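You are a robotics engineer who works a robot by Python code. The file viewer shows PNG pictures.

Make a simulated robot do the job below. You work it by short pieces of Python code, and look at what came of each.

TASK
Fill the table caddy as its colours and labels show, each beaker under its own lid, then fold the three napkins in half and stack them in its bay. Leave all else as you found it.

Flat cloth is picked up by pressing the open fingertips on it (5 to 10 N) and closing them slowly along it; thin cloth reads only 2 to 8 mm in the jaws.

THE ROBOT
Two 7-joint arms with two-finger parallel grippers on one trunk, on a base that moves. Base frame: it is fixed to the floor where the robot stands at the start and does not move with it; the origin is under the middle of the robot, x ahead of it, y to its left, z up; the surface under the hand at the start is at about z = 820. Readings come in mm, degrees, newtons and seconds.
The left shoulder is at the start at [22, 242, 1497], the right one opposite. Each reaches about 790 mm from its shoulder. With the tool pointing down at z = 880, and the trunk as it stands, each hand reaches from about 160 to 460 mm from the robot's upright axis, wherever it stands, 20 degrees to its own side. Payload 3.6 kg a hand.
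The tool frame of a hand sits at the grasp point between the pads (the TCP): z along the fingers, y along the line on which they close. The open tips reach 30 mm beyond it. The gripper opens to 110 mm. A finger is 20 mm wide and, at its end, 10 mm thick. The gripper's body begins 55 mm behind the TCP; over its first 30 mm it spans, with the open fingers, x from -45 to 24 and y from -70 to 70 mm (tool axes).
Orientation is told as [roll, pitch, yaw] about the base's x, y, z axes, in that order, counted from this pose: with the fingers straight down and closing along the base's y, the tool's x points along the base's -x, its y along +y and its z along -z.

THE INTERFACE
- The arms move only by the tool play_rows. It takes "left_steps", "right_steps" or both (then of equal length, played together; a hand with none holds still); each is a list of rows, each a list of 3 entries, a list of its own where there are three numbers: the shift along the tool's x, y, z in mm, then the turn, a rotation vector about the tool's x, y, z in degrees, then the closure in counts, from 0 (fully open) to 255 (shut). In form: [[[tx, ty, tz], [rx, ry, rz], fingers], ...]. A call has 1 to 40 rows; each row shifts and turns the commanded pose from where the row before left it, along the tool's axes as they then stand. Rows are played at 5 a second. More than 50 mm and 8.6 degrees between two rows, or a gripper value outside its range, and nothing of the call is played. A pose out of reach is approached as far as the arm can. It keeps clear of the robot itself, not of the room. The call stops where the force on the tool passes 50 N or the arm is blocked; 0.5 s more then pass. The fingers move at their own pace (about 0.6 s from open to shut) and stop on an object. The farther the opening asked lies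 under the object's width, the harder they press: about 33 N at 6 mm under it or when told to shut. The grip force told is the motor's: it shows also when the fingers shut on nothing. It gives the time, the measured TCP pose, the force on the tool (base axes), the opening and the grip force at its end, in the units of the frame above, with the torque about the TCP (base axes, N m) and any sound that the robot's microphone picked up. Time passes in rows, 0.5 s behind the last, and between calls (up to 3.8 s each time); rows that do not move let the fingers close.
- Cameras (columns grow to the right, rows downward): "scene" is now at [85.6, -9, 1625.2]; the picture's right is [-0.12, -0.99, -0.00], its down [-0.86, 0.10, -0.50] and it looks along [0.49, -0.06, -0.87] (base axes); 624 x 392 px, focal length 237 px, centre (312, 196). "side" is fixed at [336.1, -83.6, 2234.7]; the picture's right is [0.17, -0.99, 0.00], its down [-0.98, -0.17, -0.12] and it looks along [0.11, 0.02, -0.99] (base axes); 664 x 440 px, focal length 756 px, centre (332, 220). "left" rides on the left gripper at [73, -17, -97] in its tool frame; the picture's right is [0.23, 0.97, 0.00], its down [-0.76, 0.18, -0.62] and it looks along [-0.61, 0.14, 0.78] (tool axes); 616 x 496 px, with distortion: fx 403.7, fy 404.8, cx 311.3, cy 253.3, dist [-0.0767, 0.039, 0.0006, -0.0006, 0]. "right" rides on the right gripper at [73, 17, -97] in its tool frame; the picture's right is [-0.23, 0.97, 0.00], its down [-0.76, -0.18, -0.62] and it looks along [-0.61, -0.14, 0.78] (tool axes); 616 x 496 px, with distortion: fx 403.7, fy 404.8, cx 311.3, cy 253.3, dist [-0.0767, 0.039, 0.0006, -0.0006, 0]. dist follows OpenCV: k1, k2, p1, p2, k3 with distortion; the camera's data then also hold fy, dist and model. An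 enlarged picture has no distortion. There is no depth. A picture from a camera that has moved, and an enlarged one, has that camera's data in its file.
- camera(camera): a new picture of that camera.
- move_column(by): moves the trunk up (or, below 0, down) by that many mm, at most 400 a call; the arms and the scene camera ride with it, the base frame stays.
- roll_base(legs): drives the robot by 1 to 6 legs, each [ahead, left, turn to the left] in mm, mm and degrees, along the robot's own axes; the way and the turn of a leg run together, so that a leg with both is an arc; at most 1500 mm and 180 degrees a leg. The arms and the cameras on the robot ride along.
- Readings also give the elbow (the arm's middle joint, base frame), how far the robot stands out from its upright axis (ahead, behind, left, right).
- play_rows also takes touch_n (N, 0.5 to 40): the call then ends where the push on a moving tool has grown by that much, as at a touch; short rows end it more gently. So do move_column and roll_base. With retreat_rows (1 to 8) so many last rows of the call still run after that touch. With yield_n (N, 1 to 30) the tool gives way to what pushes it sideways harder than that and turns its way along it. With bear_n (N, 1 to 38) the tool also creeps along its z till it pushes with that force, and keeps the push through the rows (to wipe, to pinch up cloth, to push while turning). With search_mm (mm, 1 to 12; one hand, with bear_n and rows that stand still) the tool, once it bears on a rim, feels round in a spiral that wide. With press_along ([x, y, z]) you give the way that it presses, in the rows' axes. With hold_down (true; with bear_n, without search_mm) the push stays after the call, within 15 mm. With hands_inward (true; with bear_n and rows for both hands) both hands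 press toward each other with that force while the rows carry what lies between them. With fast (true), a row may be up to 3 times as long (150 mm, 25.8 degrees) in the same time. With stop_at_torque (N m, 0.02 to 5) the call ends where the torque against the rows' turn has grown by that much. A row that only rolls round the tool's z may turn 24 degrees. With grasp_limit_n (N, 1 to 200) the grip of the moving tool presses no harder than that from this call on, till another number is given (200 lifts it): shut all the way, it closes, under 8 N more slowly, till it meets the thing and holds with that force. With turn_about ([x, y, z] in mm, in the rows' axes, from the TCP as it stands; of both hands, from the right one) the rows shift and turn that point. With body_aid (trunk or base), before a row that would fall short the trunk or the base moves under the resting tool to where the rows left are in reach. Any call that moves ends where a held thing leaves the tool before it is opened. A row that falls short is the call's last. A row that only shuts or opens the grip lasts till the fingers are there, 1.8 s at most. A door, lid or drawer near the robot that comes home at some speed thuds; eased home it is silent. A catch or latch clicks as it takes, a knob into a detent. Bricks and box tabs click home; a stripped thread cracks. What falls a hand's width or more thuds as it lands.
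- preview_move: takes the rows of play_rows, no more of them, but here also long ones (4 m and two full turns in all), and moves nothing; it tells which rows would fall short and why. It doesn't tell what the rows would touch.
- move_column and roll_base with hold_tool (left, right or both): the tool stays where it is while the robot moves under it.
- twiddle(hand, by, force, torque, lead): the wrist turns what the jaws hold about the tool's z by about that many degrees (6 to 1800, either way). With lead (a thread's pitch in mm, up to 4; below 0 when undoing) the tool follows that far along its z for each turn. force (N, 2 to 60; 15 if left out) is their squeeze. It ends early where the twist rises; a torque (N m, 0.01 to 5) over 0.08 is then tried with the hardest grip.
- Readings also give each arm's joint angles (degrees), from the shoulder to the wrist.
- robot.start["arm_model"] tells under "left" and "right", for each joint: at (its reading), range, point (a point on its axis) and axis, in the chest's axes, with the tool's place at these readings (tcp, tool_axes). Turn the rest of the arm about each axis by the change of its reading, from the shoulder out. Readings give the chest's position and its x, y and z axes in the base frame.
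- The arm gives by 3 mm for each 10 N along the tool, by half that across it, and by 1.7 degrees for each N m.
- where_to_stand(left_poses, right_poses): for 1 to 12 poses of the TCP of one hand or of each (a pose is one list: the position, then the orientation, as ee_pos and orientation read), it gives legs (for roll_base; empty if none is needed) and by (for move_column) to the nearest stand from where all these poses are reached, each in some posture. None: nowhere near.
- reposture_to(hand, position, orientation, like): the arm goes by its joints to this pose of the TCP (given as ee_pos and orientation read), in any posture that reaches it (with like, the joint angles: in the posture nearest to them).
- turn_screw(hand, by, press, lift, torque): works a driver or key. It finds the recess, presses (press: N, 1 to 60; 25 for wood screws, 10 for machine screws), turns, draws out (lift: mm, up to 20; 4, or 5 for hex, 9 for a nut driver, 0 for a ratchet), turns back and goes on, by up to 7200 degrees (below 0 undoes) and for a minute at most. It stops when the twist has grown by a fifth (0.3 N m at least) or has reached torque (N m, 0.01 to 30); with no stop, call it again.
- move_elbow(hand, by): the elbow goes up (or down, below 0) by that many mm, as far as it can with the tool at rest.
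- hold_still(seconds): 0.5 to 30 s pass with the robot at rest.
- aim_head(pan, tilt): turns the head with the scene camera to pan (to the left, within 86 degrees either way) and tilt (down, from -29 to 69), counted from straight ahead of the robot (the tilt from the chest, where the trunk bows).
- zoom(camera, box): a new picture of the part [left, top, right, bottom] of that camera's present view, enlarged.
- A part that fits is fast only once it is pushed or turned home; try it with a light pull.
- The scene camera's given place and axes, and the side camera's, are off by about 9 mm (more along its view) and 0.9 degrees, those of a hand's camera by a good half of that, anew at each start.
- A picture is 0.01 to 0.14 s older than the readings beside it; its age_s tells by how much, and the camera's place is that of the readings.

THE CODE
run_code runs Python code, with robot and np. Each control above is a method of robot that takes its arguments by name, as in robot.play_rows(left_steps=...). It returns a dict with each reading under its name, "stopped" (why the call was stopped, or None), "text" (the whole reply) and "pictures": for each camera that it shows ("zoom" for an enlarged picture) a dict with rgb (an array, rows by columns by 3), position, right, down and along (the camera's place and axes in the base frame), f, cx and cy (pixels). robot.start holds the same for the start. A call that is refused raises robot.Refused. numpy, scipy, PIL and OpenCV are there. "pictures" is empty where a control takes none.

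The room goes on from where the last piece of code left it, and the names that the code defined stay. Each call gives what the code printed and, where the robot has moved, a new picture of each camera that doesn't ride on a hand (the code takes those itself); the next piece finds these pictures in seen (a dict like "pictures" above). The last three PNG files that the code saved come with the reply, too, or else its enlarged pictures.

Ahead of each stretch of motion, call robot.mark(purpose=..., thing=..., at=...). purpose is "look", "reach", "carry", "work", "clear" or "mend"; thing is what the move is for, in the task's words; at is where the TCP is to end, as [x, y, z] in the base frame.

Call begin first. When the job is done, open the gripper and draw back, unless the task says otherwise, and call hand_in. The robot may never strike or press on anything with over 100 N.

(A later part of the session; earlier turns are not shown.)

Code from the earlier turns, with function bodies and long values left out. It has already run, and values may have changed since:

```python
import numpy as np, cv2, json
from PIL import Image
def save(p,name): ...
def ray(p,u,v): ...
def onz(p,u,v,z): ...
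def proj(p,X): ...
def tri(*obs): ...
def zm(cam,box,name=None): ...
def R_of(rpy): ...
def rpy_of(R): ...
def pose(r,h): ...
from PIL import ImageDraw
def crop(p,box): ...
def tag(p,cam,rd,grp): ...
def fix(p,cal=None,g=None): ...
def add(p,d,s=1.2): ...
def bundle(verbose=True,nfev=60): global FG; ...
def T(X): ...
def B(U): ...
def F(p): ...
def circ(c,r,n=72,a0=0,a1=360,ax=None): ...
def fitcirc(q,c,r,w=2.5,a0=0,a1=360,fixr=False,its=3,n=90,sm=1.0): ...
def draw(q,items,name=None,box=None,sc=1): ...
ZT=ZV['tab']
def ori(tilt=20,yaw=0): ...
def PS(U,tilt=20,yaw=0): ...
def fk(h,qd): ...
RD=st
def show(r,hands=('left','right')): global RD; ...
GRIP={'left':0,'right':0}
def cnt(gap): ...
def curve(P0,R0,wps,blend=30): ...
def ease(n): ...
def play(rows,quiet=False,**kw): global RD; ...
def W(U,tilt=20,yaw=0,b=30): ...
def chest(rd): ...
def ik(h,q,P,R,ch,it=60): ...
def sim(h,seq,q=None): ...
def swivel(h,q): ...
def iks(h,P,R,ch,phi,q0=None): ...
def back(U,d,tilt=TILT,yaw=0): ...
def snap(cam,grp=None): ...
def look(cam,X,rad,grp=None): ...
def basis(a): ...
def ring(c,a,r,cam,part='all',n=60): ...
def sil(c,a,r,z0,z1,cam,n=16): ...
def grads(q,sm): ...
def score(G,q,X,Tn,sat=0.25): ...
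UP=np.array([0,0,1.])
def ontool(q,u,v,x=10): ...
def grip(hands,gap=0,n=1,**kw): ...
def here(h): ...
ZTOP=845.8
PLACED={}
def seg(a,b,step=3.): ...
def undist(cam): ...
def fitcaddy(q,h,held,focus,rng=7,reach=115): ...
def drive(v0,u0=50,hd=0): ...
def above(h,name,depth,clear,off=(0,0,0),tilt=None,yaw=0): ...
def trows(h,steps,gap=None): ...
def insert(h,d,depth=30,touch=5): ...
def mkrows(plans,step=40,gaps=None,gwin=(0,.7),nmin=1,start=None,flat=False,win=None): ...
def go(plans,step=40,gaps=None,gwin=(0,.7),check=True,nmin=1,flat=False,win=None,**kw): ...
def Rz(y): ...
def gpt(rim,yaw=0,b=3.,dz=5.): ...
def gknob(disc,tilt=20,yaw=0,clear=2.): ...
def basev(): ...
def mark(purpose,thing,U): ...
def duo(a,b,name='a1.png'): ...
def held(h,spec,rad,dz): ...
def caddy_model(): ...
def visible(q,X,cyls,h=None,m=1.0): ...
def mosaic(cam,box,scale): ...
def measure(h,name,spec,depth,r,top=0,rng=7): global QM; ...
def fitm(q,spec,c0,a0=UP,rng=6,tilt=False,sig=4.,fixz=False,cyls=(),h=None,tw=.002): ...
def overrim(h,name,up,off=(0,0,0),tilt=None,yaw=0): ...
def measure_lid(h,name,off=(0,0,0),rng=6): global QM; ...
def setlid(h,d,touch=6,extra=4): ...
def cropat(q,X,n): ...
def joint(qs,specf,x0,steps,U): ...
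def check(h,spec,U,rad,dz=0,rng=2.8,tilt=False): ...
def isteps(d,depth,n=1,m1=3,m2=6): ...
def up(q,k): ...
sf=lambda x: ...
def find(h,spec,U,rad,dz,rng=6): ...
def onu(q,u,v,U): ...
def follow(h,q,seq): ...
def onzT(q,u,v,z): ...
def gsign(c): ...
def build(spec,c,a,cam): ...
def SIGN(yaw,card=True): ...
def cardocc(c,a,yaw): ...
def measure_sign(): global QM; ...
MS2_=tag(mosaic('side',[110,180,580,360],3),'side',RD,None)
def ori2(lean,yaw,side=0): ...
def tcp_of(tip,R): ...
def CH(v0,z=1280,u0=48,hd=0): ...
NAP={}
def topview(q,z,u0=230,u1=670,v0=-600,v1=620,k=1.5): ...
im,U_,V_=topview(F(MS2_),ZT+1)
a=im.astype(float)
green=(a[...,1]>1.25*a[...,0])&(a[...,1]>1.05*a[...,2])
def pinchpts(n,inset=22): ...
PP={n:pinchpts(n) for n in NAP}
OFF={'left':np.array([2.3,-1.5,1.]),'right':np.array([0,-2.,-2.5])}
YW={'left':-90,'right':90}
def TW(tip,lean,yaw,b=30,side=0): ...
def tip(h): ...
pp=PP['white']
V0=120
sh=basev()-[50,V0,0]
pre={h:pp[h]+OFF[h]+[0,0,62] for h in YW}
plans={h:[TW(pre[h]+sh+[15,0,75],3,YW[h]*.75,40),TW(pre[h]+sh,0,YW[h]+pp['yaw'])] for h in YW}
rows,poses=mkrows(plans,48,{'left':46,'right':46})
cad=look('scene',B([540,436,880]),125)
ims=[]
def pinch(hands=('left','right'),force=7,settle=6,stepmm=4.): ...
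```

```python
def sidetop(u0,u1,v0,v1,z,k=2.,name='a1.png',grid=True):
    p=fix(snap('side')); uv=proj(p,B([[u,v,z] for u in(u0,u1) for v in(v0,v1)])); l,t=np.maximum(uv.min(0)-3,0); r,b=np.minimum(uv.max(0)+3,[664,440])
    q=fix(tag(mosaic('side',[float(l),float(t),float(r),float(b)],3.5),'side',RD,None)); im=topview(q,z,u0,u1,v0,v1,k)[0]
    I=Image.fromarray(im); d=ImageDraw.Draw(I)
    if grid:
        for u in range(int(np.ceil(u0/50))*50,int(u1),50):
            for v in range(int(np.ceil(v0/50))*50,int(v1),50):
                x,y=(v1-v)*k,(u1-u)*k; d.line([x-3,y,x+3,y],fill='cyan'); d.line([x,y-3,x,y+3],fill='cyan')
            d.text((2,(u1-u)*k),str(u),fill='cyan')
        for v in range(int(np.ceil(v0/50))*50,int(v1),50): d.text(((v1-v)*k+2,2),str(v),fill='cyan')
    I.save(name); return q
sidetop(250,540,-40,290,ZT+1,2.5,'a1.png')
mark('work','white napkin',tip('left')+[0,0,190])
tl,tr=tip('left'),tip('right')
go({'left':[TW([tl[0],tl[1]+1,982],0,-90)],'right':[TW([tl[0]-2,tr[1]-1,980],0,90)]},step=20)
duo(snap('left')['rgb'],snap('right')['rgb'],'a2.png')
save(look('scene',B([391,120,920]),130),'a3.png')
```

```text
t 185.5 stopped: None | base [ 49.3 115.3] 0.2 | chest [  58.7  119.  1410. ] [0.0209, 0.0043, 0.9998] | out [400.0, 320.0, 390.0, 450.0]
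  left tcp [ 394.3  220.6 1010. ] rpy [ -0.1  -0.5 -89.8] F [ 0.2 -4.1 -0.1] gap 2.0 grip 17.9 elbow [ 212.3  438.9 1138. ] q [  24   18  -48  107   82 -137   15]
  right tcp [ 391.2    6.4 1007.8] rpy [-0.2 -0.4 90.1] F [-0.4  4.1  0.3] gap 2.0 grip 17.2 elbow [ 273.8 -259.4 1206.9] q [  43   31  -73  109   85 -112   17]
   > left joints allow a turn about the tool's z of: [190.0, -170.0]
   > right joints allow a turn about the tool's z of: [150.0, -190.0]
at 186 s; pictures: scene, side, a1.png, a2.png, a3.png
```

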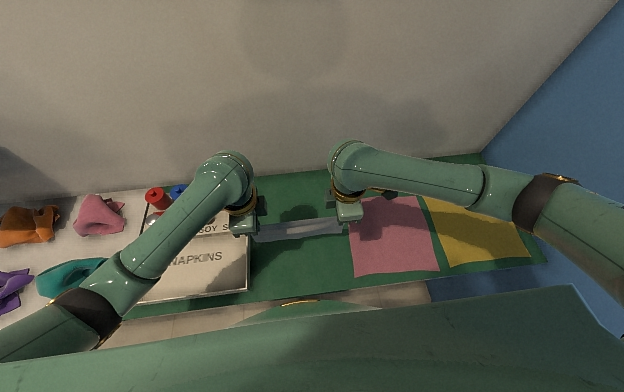

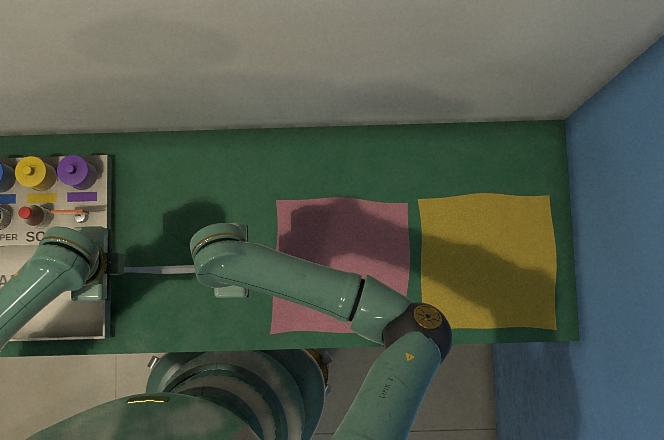

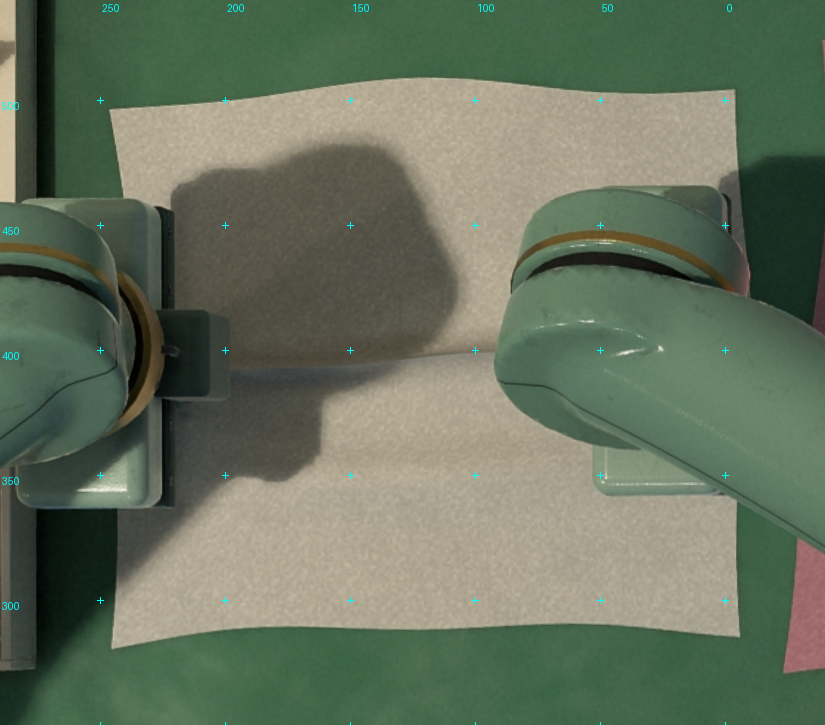

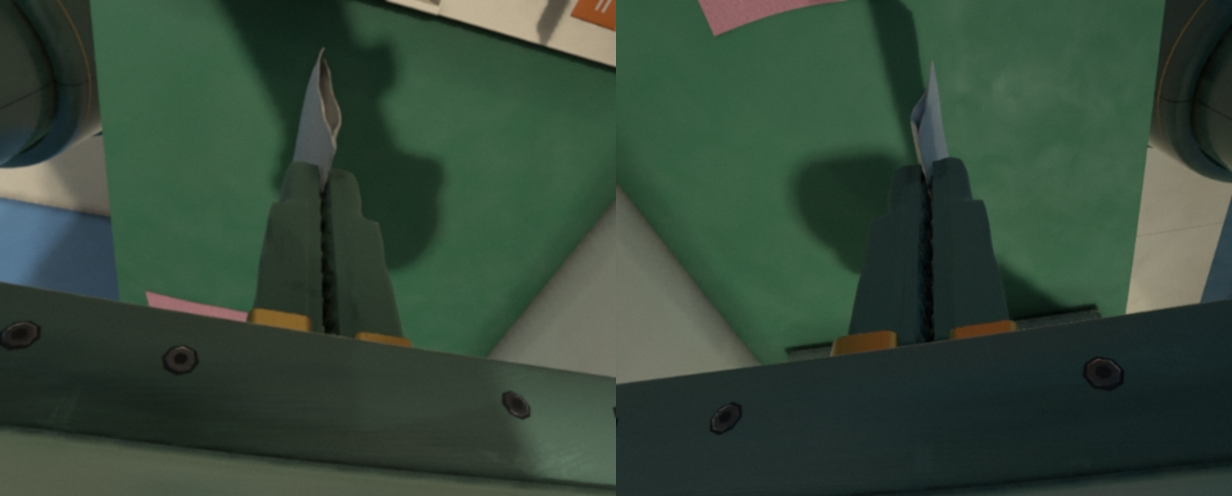

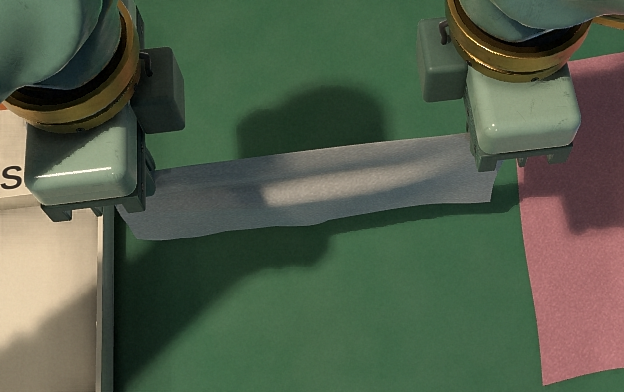

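```python
mark('carry','white napkin',[394,541,1010])
mid=(tip('left')+tip('right'))/2; drive(basev()[1]+434.5-mid[1])
ZF=822.
def laypath(pts,half,vc=434.5,yaw=YW):
    return {h:[TW([u+(1.2 if h=='left' else -1.2),vc+(half if h=='left' else -half),ZF+z+(1 if h=='left' else -1)],lean,yaw[h],b) for u,z,lean,b in pts] for h in('left','right')}
HALF=105.5
mark('carry','white napkin',[385,541,ZF+72+30])
go(laypath([(436,132,0,10),(436,116,0,8),(412,98,6,10),(384,72,15,10)],HALF),step=13)
duo(snap('left')['rgb'],snap('right')['rgb'],'a2.png')
save(look('scene',B([380,436,860]),130),'a3.png')
```

```text
t 188.1 stopped: None | base [ 54.  435.5] -0.2 | chest [  60.7  438.9 1409.8] [0.0205, 0.0062, 0.9998] | out [400.0, 320.0, 390.0, 440.0]
  left tcp [ 396.8  538.8 1009.7] rpy [ -0.2  -0.6 -90. ] F [ 0.  -3.9  0.1] gap 2.0 grip 18.1 elbow [ 216.   755.8 1137.9] q [  24   18  -48  107   82 -137   15]
  right tcp [ 392.7  325.1 1008.6] rpy [-0.2 -0.3 89.9] F [-0.2  3.8  0.1] gap 2.0 grip 16.7 elbow [ 274.6   57.2 1207.1] q [  43   31  -73  109   85 -112   17]
t 192.1 stopped: None | base [ 53.4 435.8] -0.2 | chest [  60.7  435.9 1409.9] [0.0208, 0.0043, 0.9998] | out [360.0, 320.0, 410.0, 440.0]
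  left tcp [377.1 538.6 924.6] rpy [ 15.1   0.  -90. ] F [ 0.1 -0.8  0.1] gap 2.0 grip 18.0 elbow [ 162.3  776.2 1124. ] q [  14   23  -56  105   42 -101   -1]
  right tcp [374.7 327.2 922.1] rpy [-15.1   0.   90. ] F [-0.2  0.6  0.2] gap 2.0 grip 17.0 elbow [ 224.6   62.3 1165.1] q [ 31  30 -78 105  48 -94  13]
   > left joints allow a turn about the tool's z of: [220.0, -110.0]
   > right joints allow a turn about the tool's z of: [190.0, -220.0]
at 192 s; pictures: scene, side, a2.png, a3.png
```

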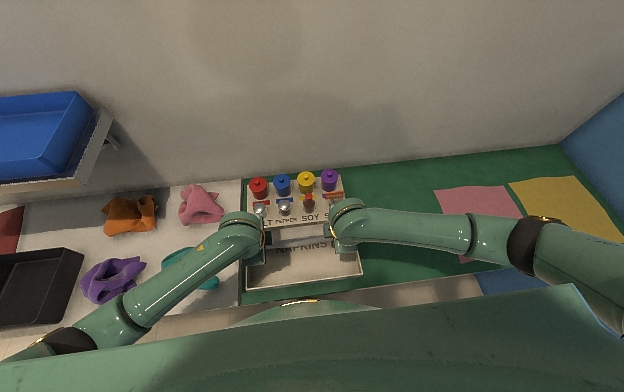

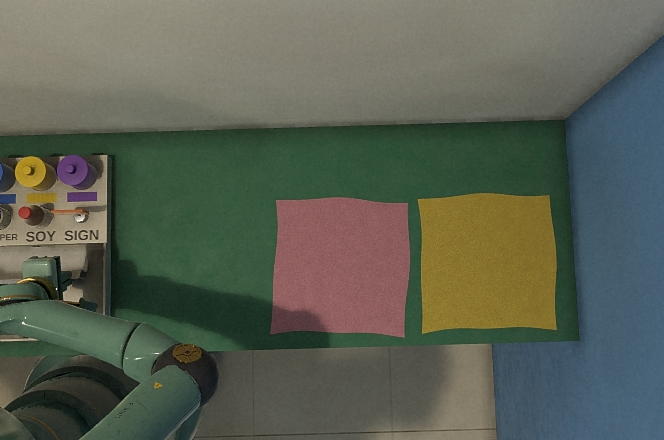

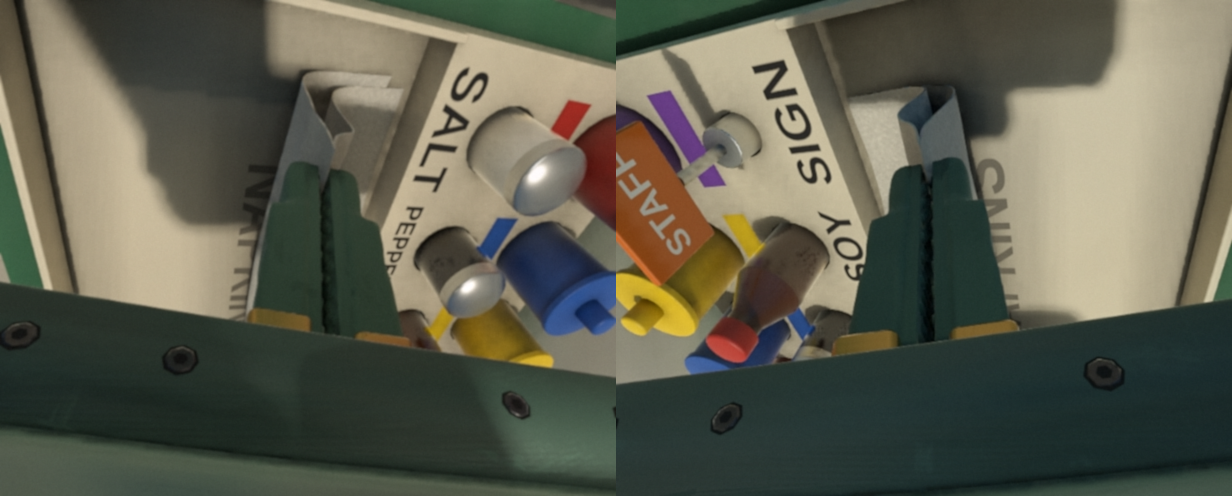

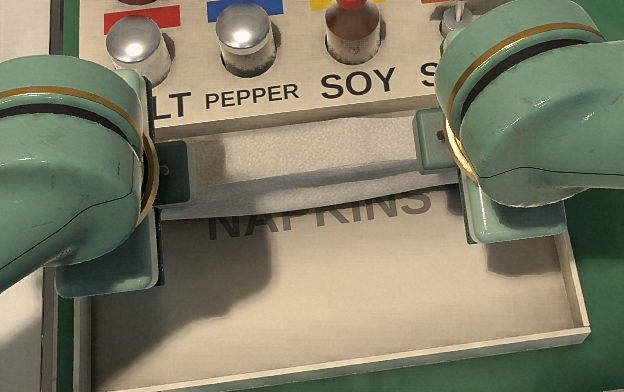

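```python
ql=fix(snap('left')); qr=fix(snap('right'))
for uv in((391,75),(403,89)): print('left corner',T(onz(ql,*uv,ZF+3)))
print('right corner',T(onz(qr,232,97,ZF+1)))
print('left: block foot',T(onz(ql,430,39,ZF+1)),'block top',T(onz(ql,456,42,ZTOP+1.5)),'near wall top',T(onz(ql,33,200,ZTOP+1.5)))
print('right: block foot',T(onz(qr,203,30,ZF-1)),'block top',T(onz(qr,178,36,ZTOP-.5)))
mark('carry','white napkin',[303,541,ZF+38])
go(laypath([(350,40,26,15),(322,13,35,0)],HALF),step=12)
duo(snap('left')['rgb'],snap('right')['rgb'],'a2.png')
save(look('scene',B([370,436,840]),130),'a3.png')
```

```text
left corner [437.7 566.8 825. ]
left corner [446.8 561.2 825. ]
right corner [442.3 312.5 823. ]
left: block foot [453.  586.1 823. ] block top [450.9 590.4 847.3] near wall top [278.9 498.2 847.3]
right: block foot [446.7 280.6 821. ] block top [444.8 277.7 845.3]
t 195.2 stopped: None | base [ 53.4 435.8] -0.2 | chest [  60.6  435.9 1409.9] [0.0208, 0.0043, 0.9998] | out [280.0, 320.0, 420.0, 430.0]
  left tcp [306.5 540.1 860.5] rpy [ 35.   -0.1 -90.2] F [ 0.4 -0.3  0.3] gap 2.0 grip 18.3 elbow [  95.9  792.2 1119. ] q [  2  26 -70 100  -4 -78  14]
  right tcp [304.  329.5 859.1] rpy [-34.8  -0.1  90.1] F [-0.7 -0.1  1.1] gap 2.0 grip 16.8 elbow [ 154.9   67.7 1133. ] q [ 16  29 -89 100   4 -84  30]
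   > left joints allow a turn about the tool's z of: [250.0, -150.0]
   > right joints allow a turn about the tool's z of: [210.0, -250.0]
at 195 s; pictures: scene, side, a2.png, a3.png
```

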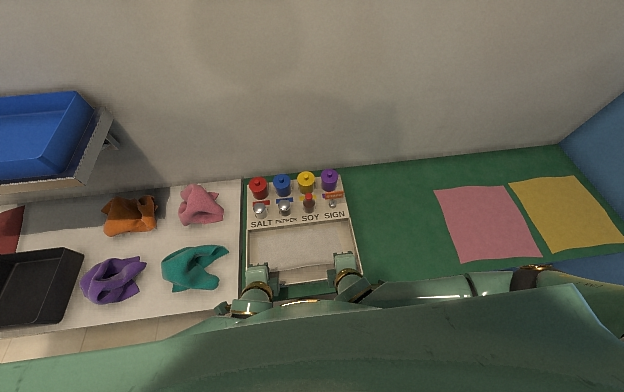

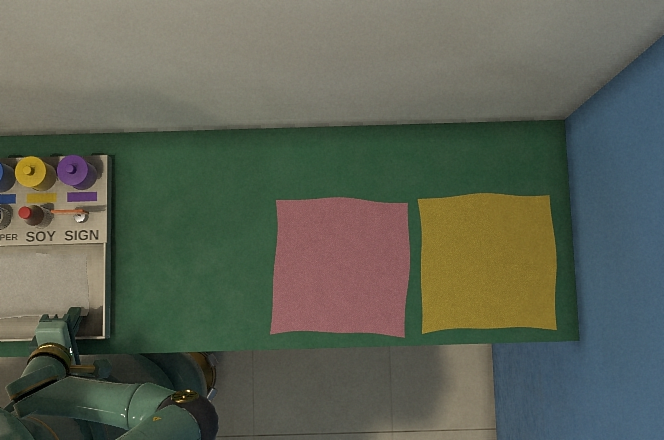

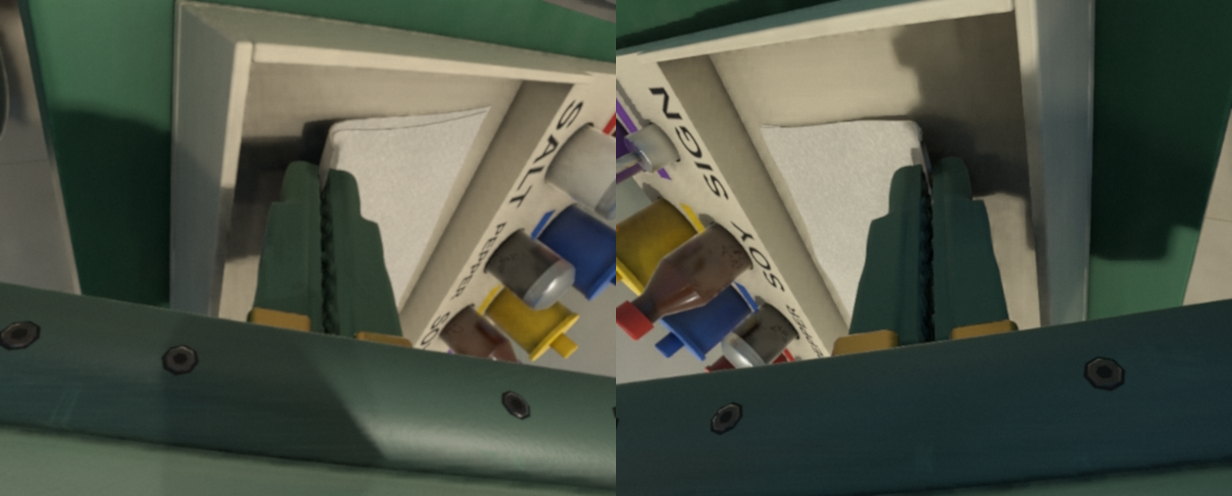

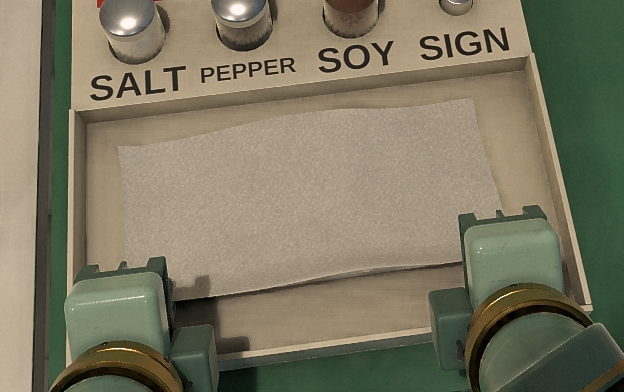

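```python
def release_cloth():
    rows={}
    for h in YW:
        P,R=pose(RD,h); upv=R.T@UP
        rows[h+'_steps']=[[[float(x) for x in upv*2],[0,0,0],cnt(14)],[[float(x) for x in upv*1.5],[0,0,0],cnt(14)],[[0,0,0],[0,0,0],cnt(14)]]+[[[float(x) for x in np.array([0,0,-s])+upv*w],[0,0,0],cnt(14)] for s,w in((6,0),(8,1),(8,2),(8,5),(5,10),(0,10))]
    t=robot.preview_move(**rows)['text']; print(t); assert 'every row' in t
    return play(rows)
mark('clear','white napkin',here('left')+[-20,0,60])
release_cloth()
duo(snap('left')['rgb'],snap('right')['rgb'],'a2.png')
save(look('scene',B([370,436,840]),130),'a3.png')
for v0 in(-60,-30,0):
    for h in YW:
        qq=RD[h+'_joint angles']; o=[]
        P0=tip(h)-[0,basev()[1]-v0,0]; seq=[(P0+(PP['pink'][h]+[0,0,62]-P0)*a,35*(1-a)) for a in np.linspace(0,1,6)]+[(PP['pink'][h]+[0,0,z],0) for z in(30,0,40,80,120,162)]
        for i,(U,ln) in enumerate(seq):
            R=ori2(ln,YW[h]-3.4); qq,e,el=ik(h,qq,tcp_of(U,R),R,CH(v0,1410))
            if i in(5,7,11): o.append(f'{np.round(qq).astype(int)} e{e:.0f} {el.round()}')
        print(v0,h,*o)
```

```text
every row is in reach
t 197.4 stopped: None | base [ 53.4 435.8] -0.2 | chest [  60.4  436.  1409.9] [0.0206, 0.0042, 0.9998] | out [270.0, 320.0, 440.0, 450.0]
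  left tcp [286.2 540.9 921.2] rpy [ 35.   -0.1 -90.3] F [0. 0. 0.] gap 14.1 grip 0.1 elbow [  72.6  807.1 1125.1] q [ -3  29 -67 115   0 -89  11]
  right tcp [283.4 328.9 918.8] rpy [-34.7  -0.1  90.1] F [-0.5 -0.3  0.5] gap 14.1 grip 0.0 elbow [ 140.1   48.5 1139.1] q [ 13  33 -86 115   9 -97  29]
   > left joints allow a turn about the tool's z of: [260.0, -160.0]
   > right joints allow a turn about the tool's z of: [220.0, -260.0]
-60 left [  21   -1  -49   78   50 -111   -9] e0 [ 199.  154. 1121.] [ 23  -2 -53  62  44 -93 -18] e0 [ 209.  145. 1127.] [  18   -7  -39   95   64 -146    6] e0 [ 188.  127. 1121.]
-60 right [ 35  41 -74  98  70 -88  -3] e0 [ 224. -485. 1200.] [ 31  35 -74  85  64 -77 -11] e0 [ 219. -458. 1177.] [  42   47  -71  115   85 -103    9] e0 [ 237. -512. 1239.]
-30 left [  22   -6  -49   72   47 -110   -9] e0 [ 204.  157. 1127.] [ 25  -8 -54  56  41 -91 -17] e0 [ 215.  147. 1135.] [  19  -12  -40   90   58 -143    4] e0 [ 189.  131. 1127.]
-30 right [ 36  45 -75  99  71 -84  -7] e0 [ 219. -474. 1215.] [ 32  39 -76  85  65 -74 -15] e0 [ 216. -447. 1189.] [ 43  52 -73 115  85 -99   4] e0 [ 227. -502. 1256.]
0 left [  24  -11  -50   66   44 -107   -9] e0 [ 209.  161. 1136.] [ 27 -13 -55  47  39 -87 -17] e0 [ 223.  147. 1148.] [  20  -16  -40   84   53 -139    3] e0 [ 192.  138. 1136.]
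0 right [ 37  49 -76  98  72 -79 -11] e0 [ 213. -460. 1229.] [ 33  43 -77  85  67 -70 -18] e0 [ 213. -433. 1200.] [ 44  57 -74 115  85 -94  -1] e0 [ 215. -489. 1273.]
at 197 s; pictures: scene, side, a2.png, a3.png
```

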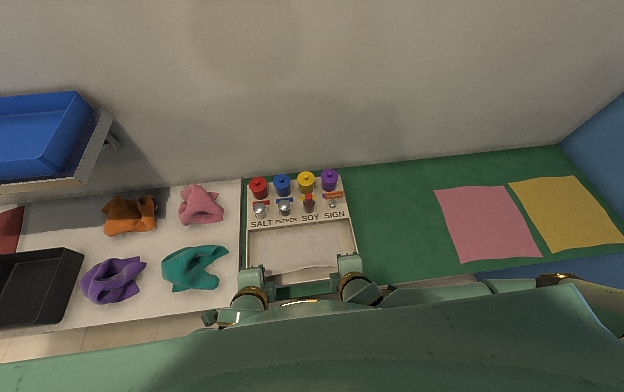

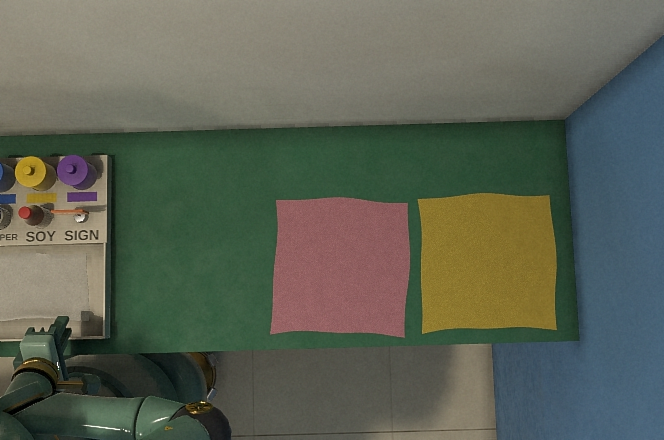

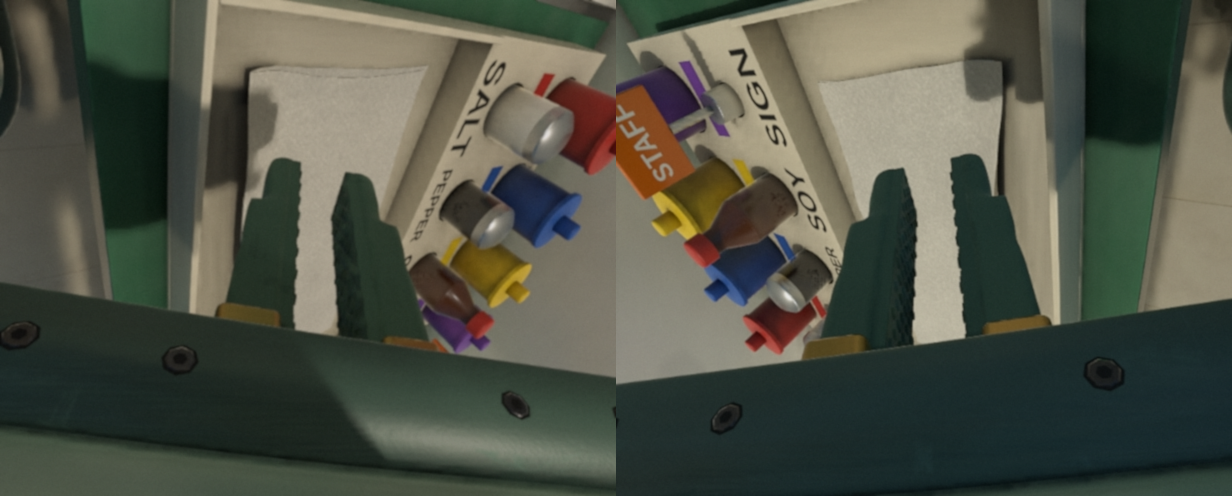

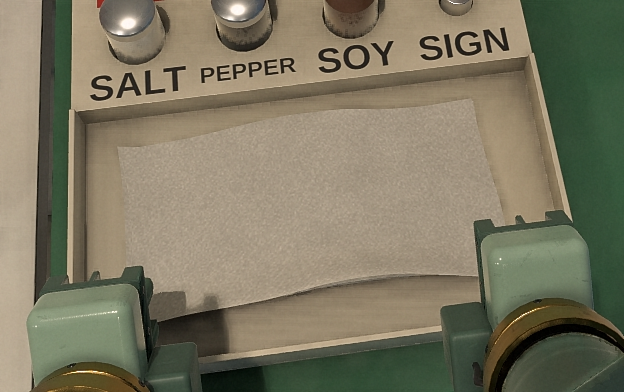

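```python
save(look('scene',B([320,410,826]),50),'a1.png')
sidetop(260,470,270,490,ZF+2,4,'a2.png')
duo(look('left',B([315,440,826]),45)['rgb'],look('right',B([315,420,826]),45)['rgb'],'a3.png')
```

```text
at 197 s; pictures: a1.png, a2.png, a3.png
```

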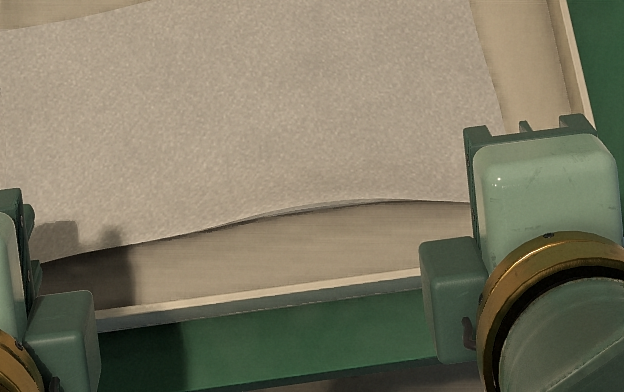

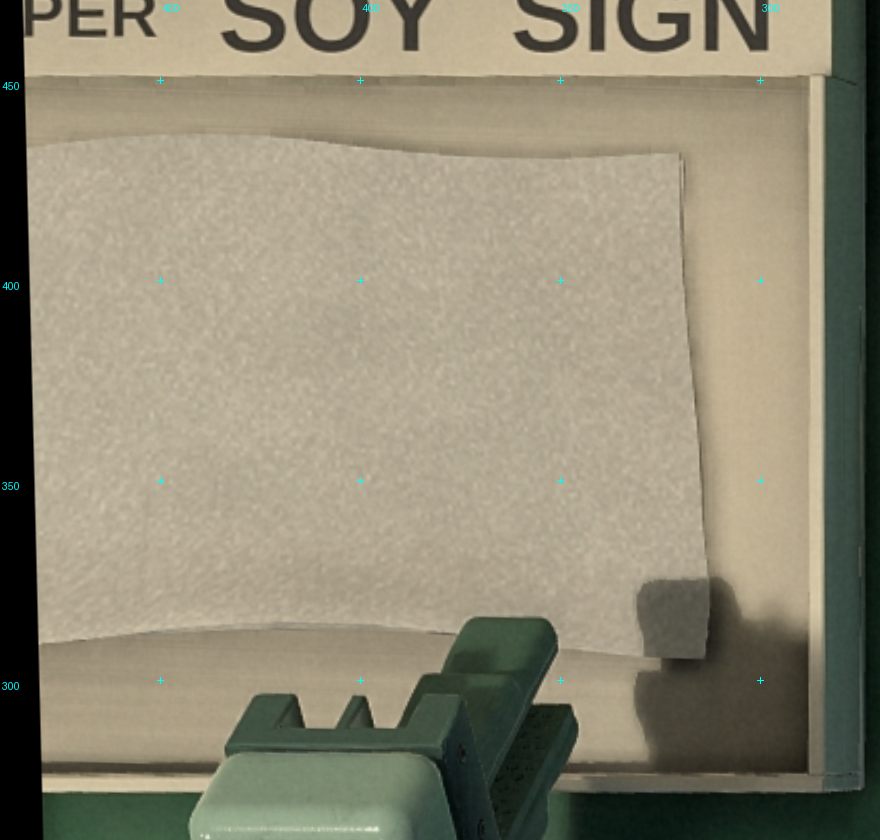

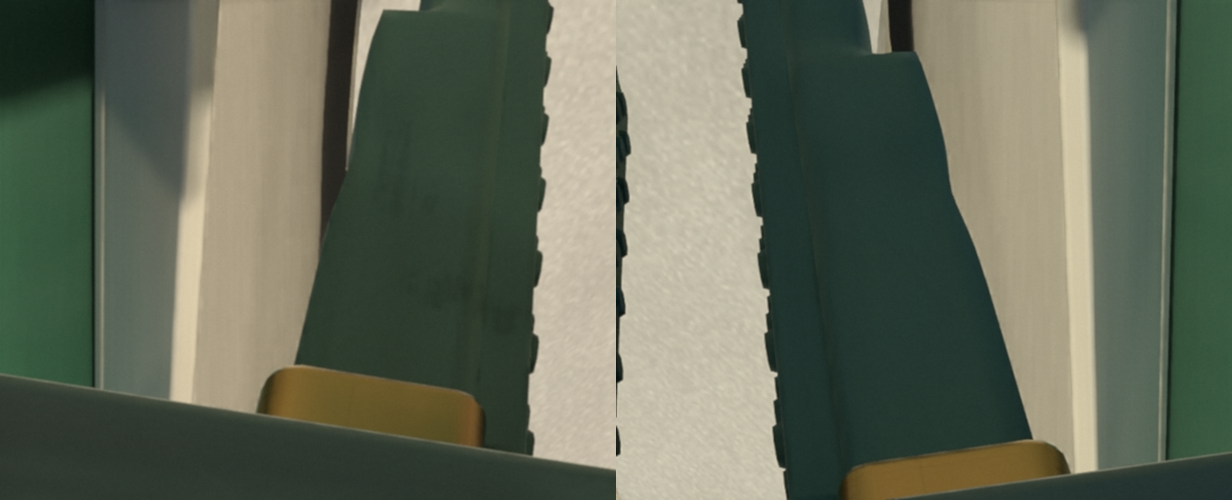

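```python
pp=PP['pink']; V0=-5; sh=basev()-[50,V0,0]
OFF={'left':np.array([2.3,-1.5,2.7]),'right':np.array([0,-2.,1.0])}
pre={h:pp[h]+OFF[h]+[0,0,62] for h in YW}
mark('reach','pink napkin',pre['left']+[0,0,30])
go({h:[TW(pre[h]+sh,0,YW[h]+pp['yaw'])] for h in YW},step=42,gaps={'left':46,'right':46})
drive(V0)
def overlay(n,pp):
    ims=[]
    for h in YW:
        q=fix(snap(h)); FL,FR,NR,NL=NAP[n]; o=OFF[h]*[1,1,0]
        ims.append(np.array(draw(q,[B(NAP[n]+o),circ(B(pp[h]+o),22,30)[0],B(seg(NL+o,FL+o,10)[0]),B(seg(NR+o,FR+o,10)[0])])))
    duo(*ims); print(tip('left'),tip('right'),'swivel',[swivel(h,RD[h+'_joint angles']) for h in YW])
overlay('pink',pp)
```

```text
t 199.3 stopped: None | base [ 53.3 435.8] -0.2 | chest [  60.6  435.7 1409.8] [0.0208, 0.0041, 0.9998] | out [410.0, 320.0, 300.0, 530.0]
  left tcp [405.1 384.1 910.8] rpy [ -0.1   0.3 -93.2] F [ 0.1 -0.2  0.3] gap 46.1 grip 0.0 elbow [ 227.3  608.3 1142. ] q [  27   -8  -55   66   50 -106   -6]
  right tcp [389.5 171.6 911.4] rpy [-0.2 -0.3 86.6] F [-0.3  0.3  0.2] gap 46.1 grip 0.0 elbow [ 215.   -22.6 1228. ] q [ 36  49 -76  98  72 -80 -11]
   > left joints allow a turn about the tool's z of: [180.0, 0.0]
   > right joints allow a turn about the tool's z of: [190.0, -160.0]
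t 203.7 stopped: None | base [47.5 -1.4] -0.8 | chest [  56.2   -3.8 1410.5] [0.0209, 0.0035, 0.9998] | out [410.0, 320.0, 300.0, 530.0]
  left tcp [400.6 -57.3 910.7] rpy [  0.    0.2 -93.5] F [ 0.  -0.3  0.2] gap 46.1 grip 0.0 elbow [ 238.5  177.9 1148.2] q [  30   -6  -61   66   55 -104   -3]
  right tcp [ 383.7 -270.2  911.1] rpy [-0.3 -0.2 86.2] F [-0.3 -0.   0.4] gap 46.1 grip 0.1 elbow [ 206.9 -462.2 1228.9] q [ 36  49 -76  98  72 -80 -11]
[400.6 -57.2 880.7] [ 383.8 -270.1  881.1] swivel [np.float64(28.5247656995872), np.float64(83.78100191510647)]
at 204 s; pictures: scene, side, a1.png
```

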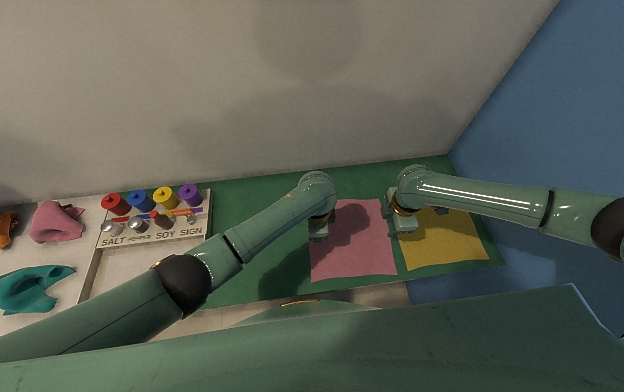

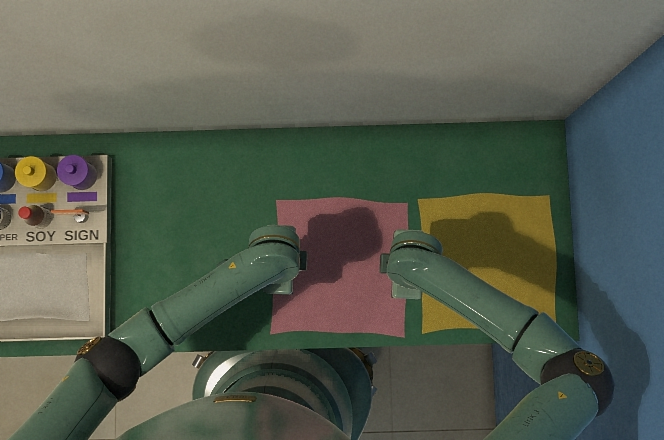

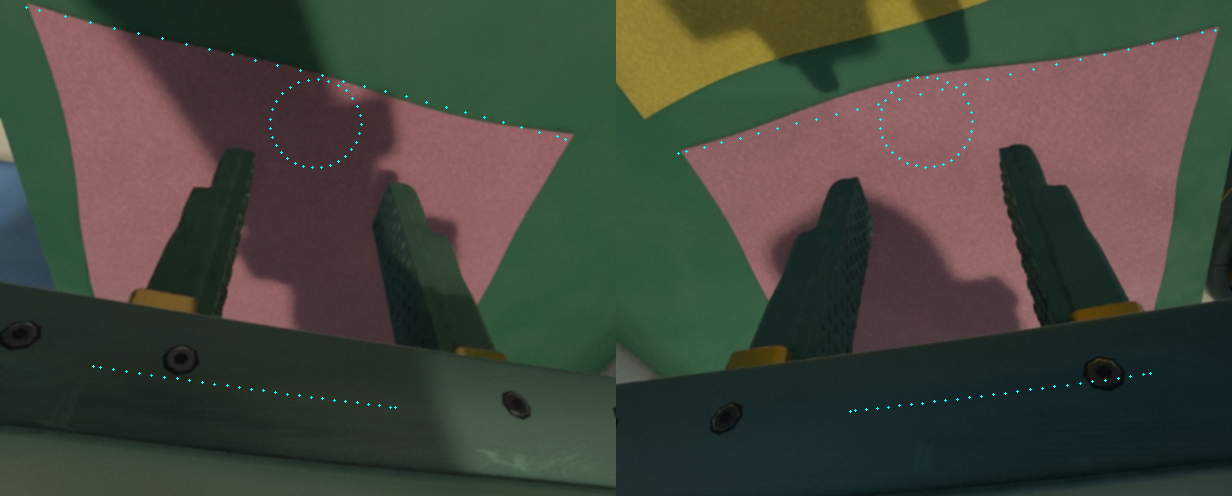

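```python
adj={'left':np.array([1.5,.5,0]),'right':np.array([-.7,0,0])}
mark('reach','pink napkin',pp['left']+OFF['left']+[0,0,33])
go({h:[TW(pp[h]+OFF[h]+adj[h]+[0,0,3],0,YW[h]+pp['yaw'])] for h in YW},step=22)
mark('work','pink napkin',pp['left']+OFF['left']+[0,0,30])
r=pinch(settle=5)
duo(snap('left')['rgb'],snap('right')['rgb'],'a2.png')
sidetop(240,540,-320,0,ZT+1,2.5,'a1.png')
```

```text
t 205.4 stopped: None | base [47.5 -1.2] -0.7 | chest [  56.6   -2.9 1410.3] [0.0208, 0.0039, 0.9998] | out [410.0, 320.0, 300.0, 500.0]
  left tcp [402.  -56.  853.3] rpy [  0.    0.2 -93.5] F [ 0.1 -0.   0.3] gap 46.1 grip 0.0 elbow [ 241.1  156.  1155. ] q [ 31 -10 -64  48  49 -86 -13]
  right tcp [ 384.9 -268.6  851.4] rpy [-0.1 -0.2 86.7] F [-0.5 -0.2  0.3] gap 46.1 grip 0.1 elbow [ 208.5 -434.8 1201. ] q [ 33  42 -77  85  67 -71 -19]
   > left joints allow a turn about the tool's z of: [170.0, -10.0]
   > right joints allow a turn about the tool's z of: [230.0, -160.0]
t 211.6 stopped: None | base [47.5 -1.2] -0.7 | chest [  55.8   -2.7 1410.4] [0.0202, 0.0042, 0.9998] | out [410.0, 320.0, 300.0, 500.0]
  left tcp [402.7 -57.2 849.7] rpy [  0.3  -0.1 -93.5] F [ 1.1 -0.7  5.7] gap 2.0 grip 32.9 elbow [ 240.5  154.1 1156. ] q [ 32 -11 -64  47  48 -85 -14]
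  right tcp [ 385.1 -267.9  848.4] rpy [ 0.   0.1 86.7] F [-1.3  1.   6.5] gap 2.0 grip 33.3 elbow [ 209.3 -431.9 1198.8] q [ 33  42 -77  84  67 -71 -19]
   > left joints allow a turn about the tool's z of: [160.0, 0.0]
   > right joints allow a turn about the tool's z of: [230.0, -160.0]
tips [array([402.9, -57.2, 819.7]), array([ 385.1, -268. ,  818.4])]
at 212 s; pictures: scene, side, a2.png, a1.png
```

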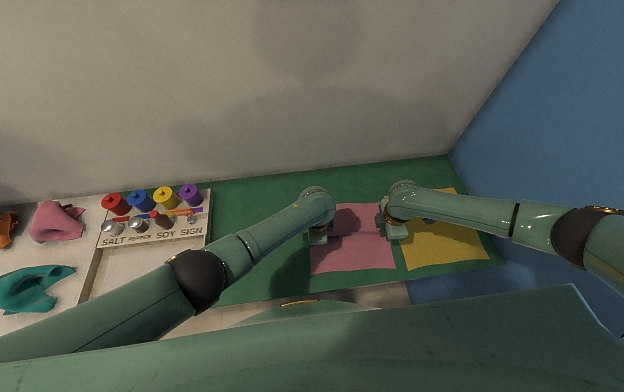

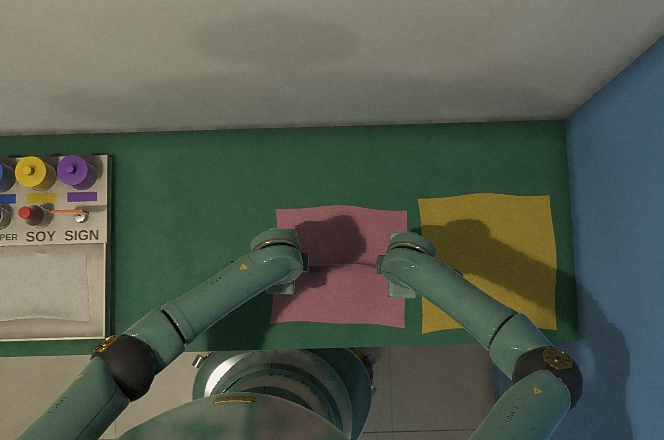

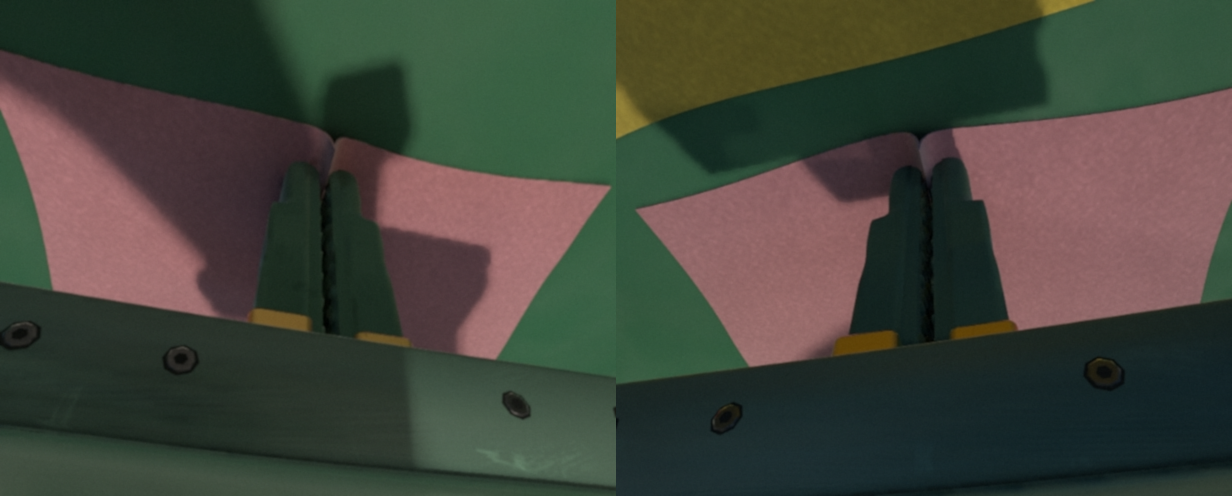

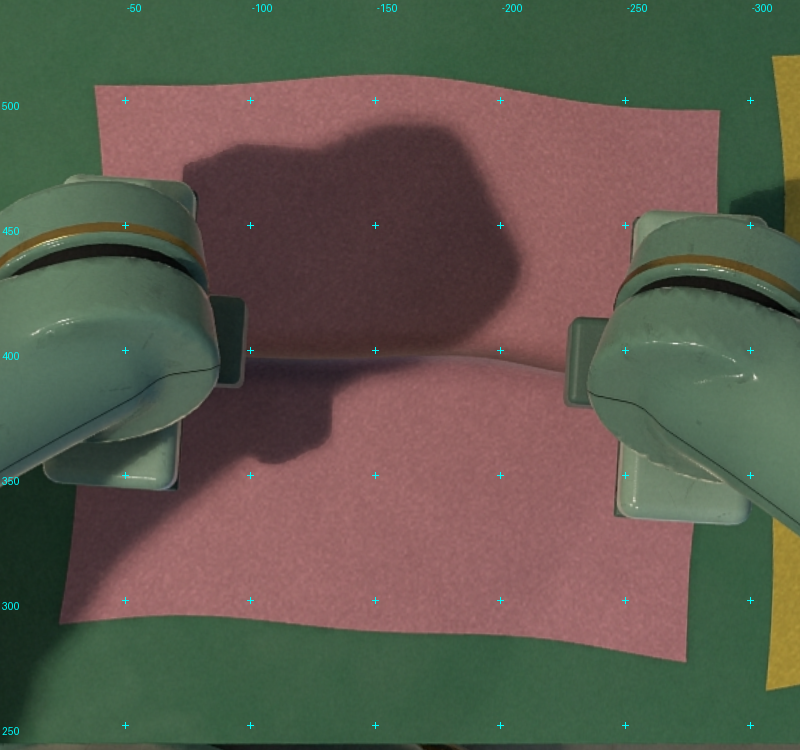

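```python
tl,tr=tip('left'),tip('right'); HALF=np.linalg.norm((tl-tr)[:2])/2; print(HALF)
vb=basev()[1]
mark('work','pink napkin',[400,vb+HALF,1014])
go({'left':[TW(tl+[0,0,150],0,-93,45),TW([401.2,vb+HALF,986],0,-90)],'right':[TW(tr+[0,0,150],0,87,45),TW([398.8,vb-HALF,984],0,90)]},step=22)
duo(snap('left')['rgb'],snap('right')['rgb'],'a1.png')
assert RD['left_finger_gap']>1 and RD['right_finger_gap']>1
mark('carry','pink napkin',[400,541,1014])
mid=(tip('left')+tip('right'))/2; drive(basev()[1]+434.5-mid[1])
duo(snap('left')['rgb'],snap('right')['rgb'],'a2.png')
save(look('scene',B([380,436,880]),130),'a3.png')
```

```text
105.74770767296684
t 215.3 stopped: None | base [47.5 -1.2] -0.7 | chest [  56.6   -2.9 1410.5] [0.0208, 0.0041, 0.9998] | out [410.0, 320.0, 380.0, 440.0]
  left tcp [ 400.8  105.3 1013.7] rpy [ -0.2  -0.2 -90.2] F [ 0.  -1.7  0.1] gap 2.0 grip 32.6 elbow [ 204.9  305.6 1131.2] q [  21   16  -42  107   82 -142   13]
  right tcp [ 399.5 -107.6 1011.7] rpy [ 0.  -0.2 89.9] F [-0.8  1.5  0.2] gap 2.0 grip 33.3 elbow [ 292.  -375.8 1227.9] q [  51   30  -80  106   87 -107   17]
   > left joints allow a turn about the tool's z of: [180.0, -150.0]
   > right joints allow a turn about the tool's z of: [150.0, -190.0]
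t 218.7 stopped: None | base [ 47.7 424.8] -0.6 | chest [  59.5  424.5 1410.4] [0.021, 0.0035, 0.9998] | out [410.0, 320.0, 380.0, 440.0]
  left tcp [ 404.9  530.6 1013.3] rpy [ -0.2  -0.2 -90.5] F [ 0.1 -1.6  0. ] gap 2.0 grip 33.4 elbow [ 209.2  732.6 1131. ] q [  21   16  -42  107   82 -141   13]
  right tcp [ 401.7  317.7 1011.7] rpy [ 0.  -0.3 89.5] F [-0.7  1.8  0. ] gap 2.0 grip 33.2 elbow [ 292.2   50.3 1228.2] q [  50   30  -80  106   87 -107   17]
at 219 s; pictures: scene, side, a1.png, a2.png, a3.png
```

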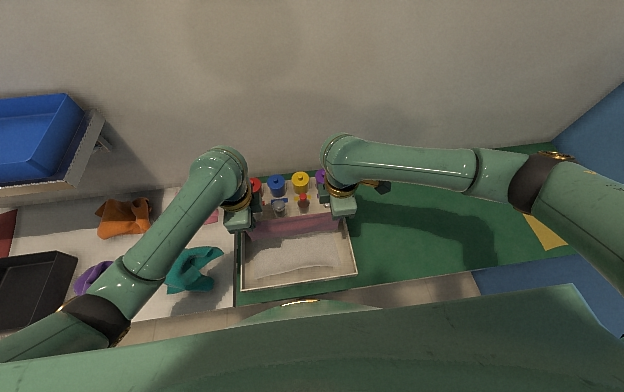

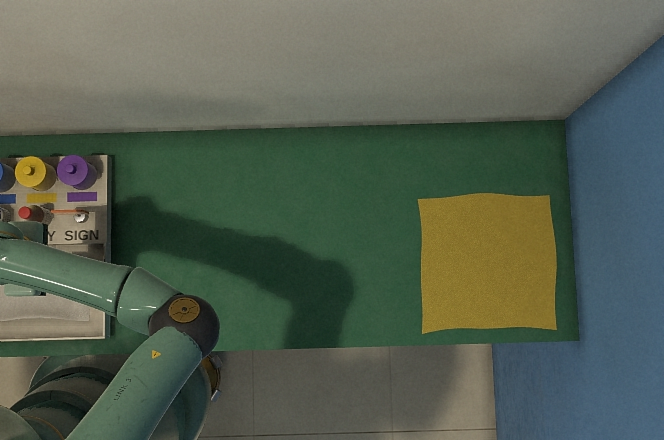

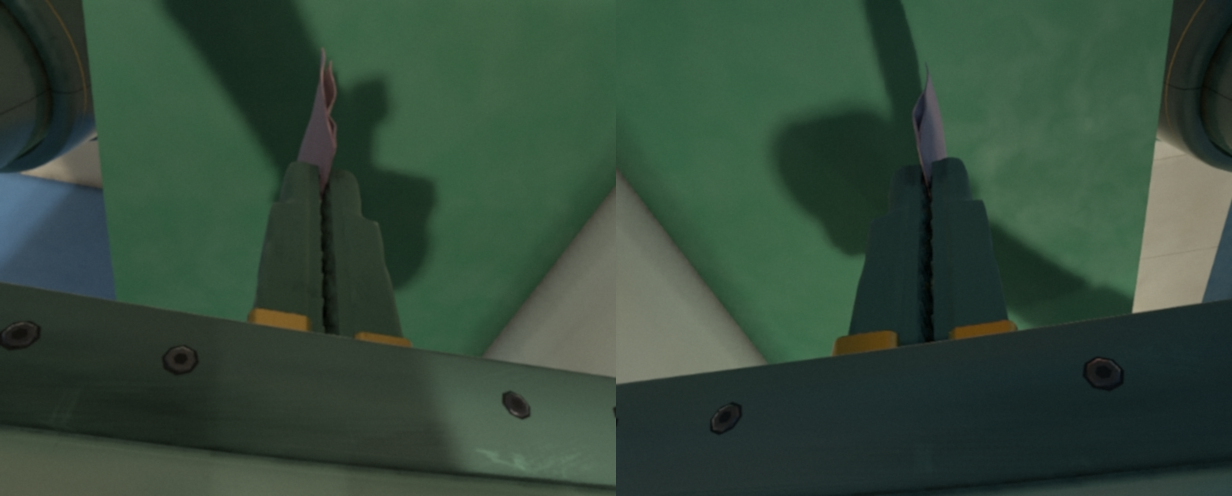

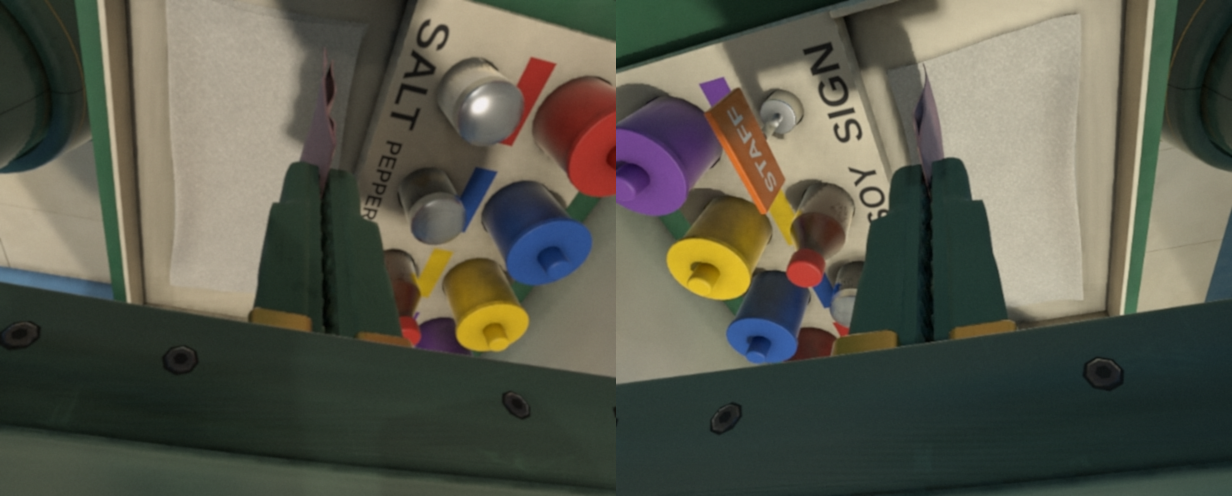

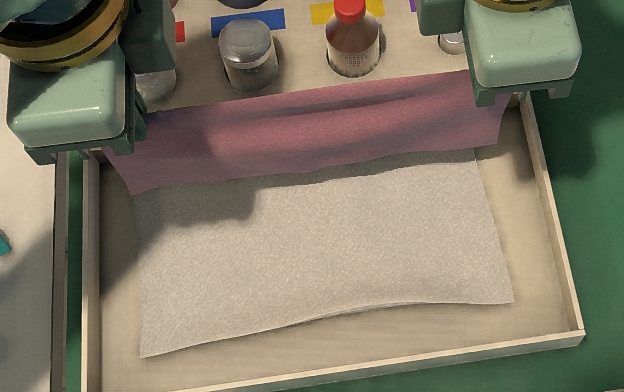

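```python
mark('carry','pink napkin',[305,540,ZF+41])
go(laypath([(426,136,0,10),(426,119,0,8),(402,101,6,10),(376,75,15,10),(346,43,26,15),(322,16,35,0)],HALF),step=13)
duo(snap('left')['rgb'],snap('right')['rgb'],'a2.png')
save(look('scene',B([370,436,840]),130),'a3.png')
```

```text
t 223.8 stopped: None | base [ 47.6 424.5] -0.6 | chest [  59.1  425.1 1410.4] [0.0206, 0.0041, 0.9998] | out [280.0, 320.0, 430.0, 420.0]
  left tcp [305.6 540.4 864.1] rpy [ 35.1  -0.2 -90.1] F [ 0.2 -0.4  0.4] gap 2.0 grip 33.2 elbow [  80.6  786.3 1120.9] q [ -2  27 -64 101  -6 -75  10]
  right tcp [303.1 329.1 861.6] rpy [-35.1   0.1  90.1] F [-0.4 -0.   0.7] gap 2.0 grip 32.9 elbow [ 177.3   67.2 1137.9] q [ 23  27 -97  99   9 -88  36]
   > left joints allow a turn about the tool's z of: [250.0, -140.0]
   > right joints allow a turn about the tool's z of: [210.0, -250.0]
at 224 s; pictures: scene, side, a2.png, a3.png
```

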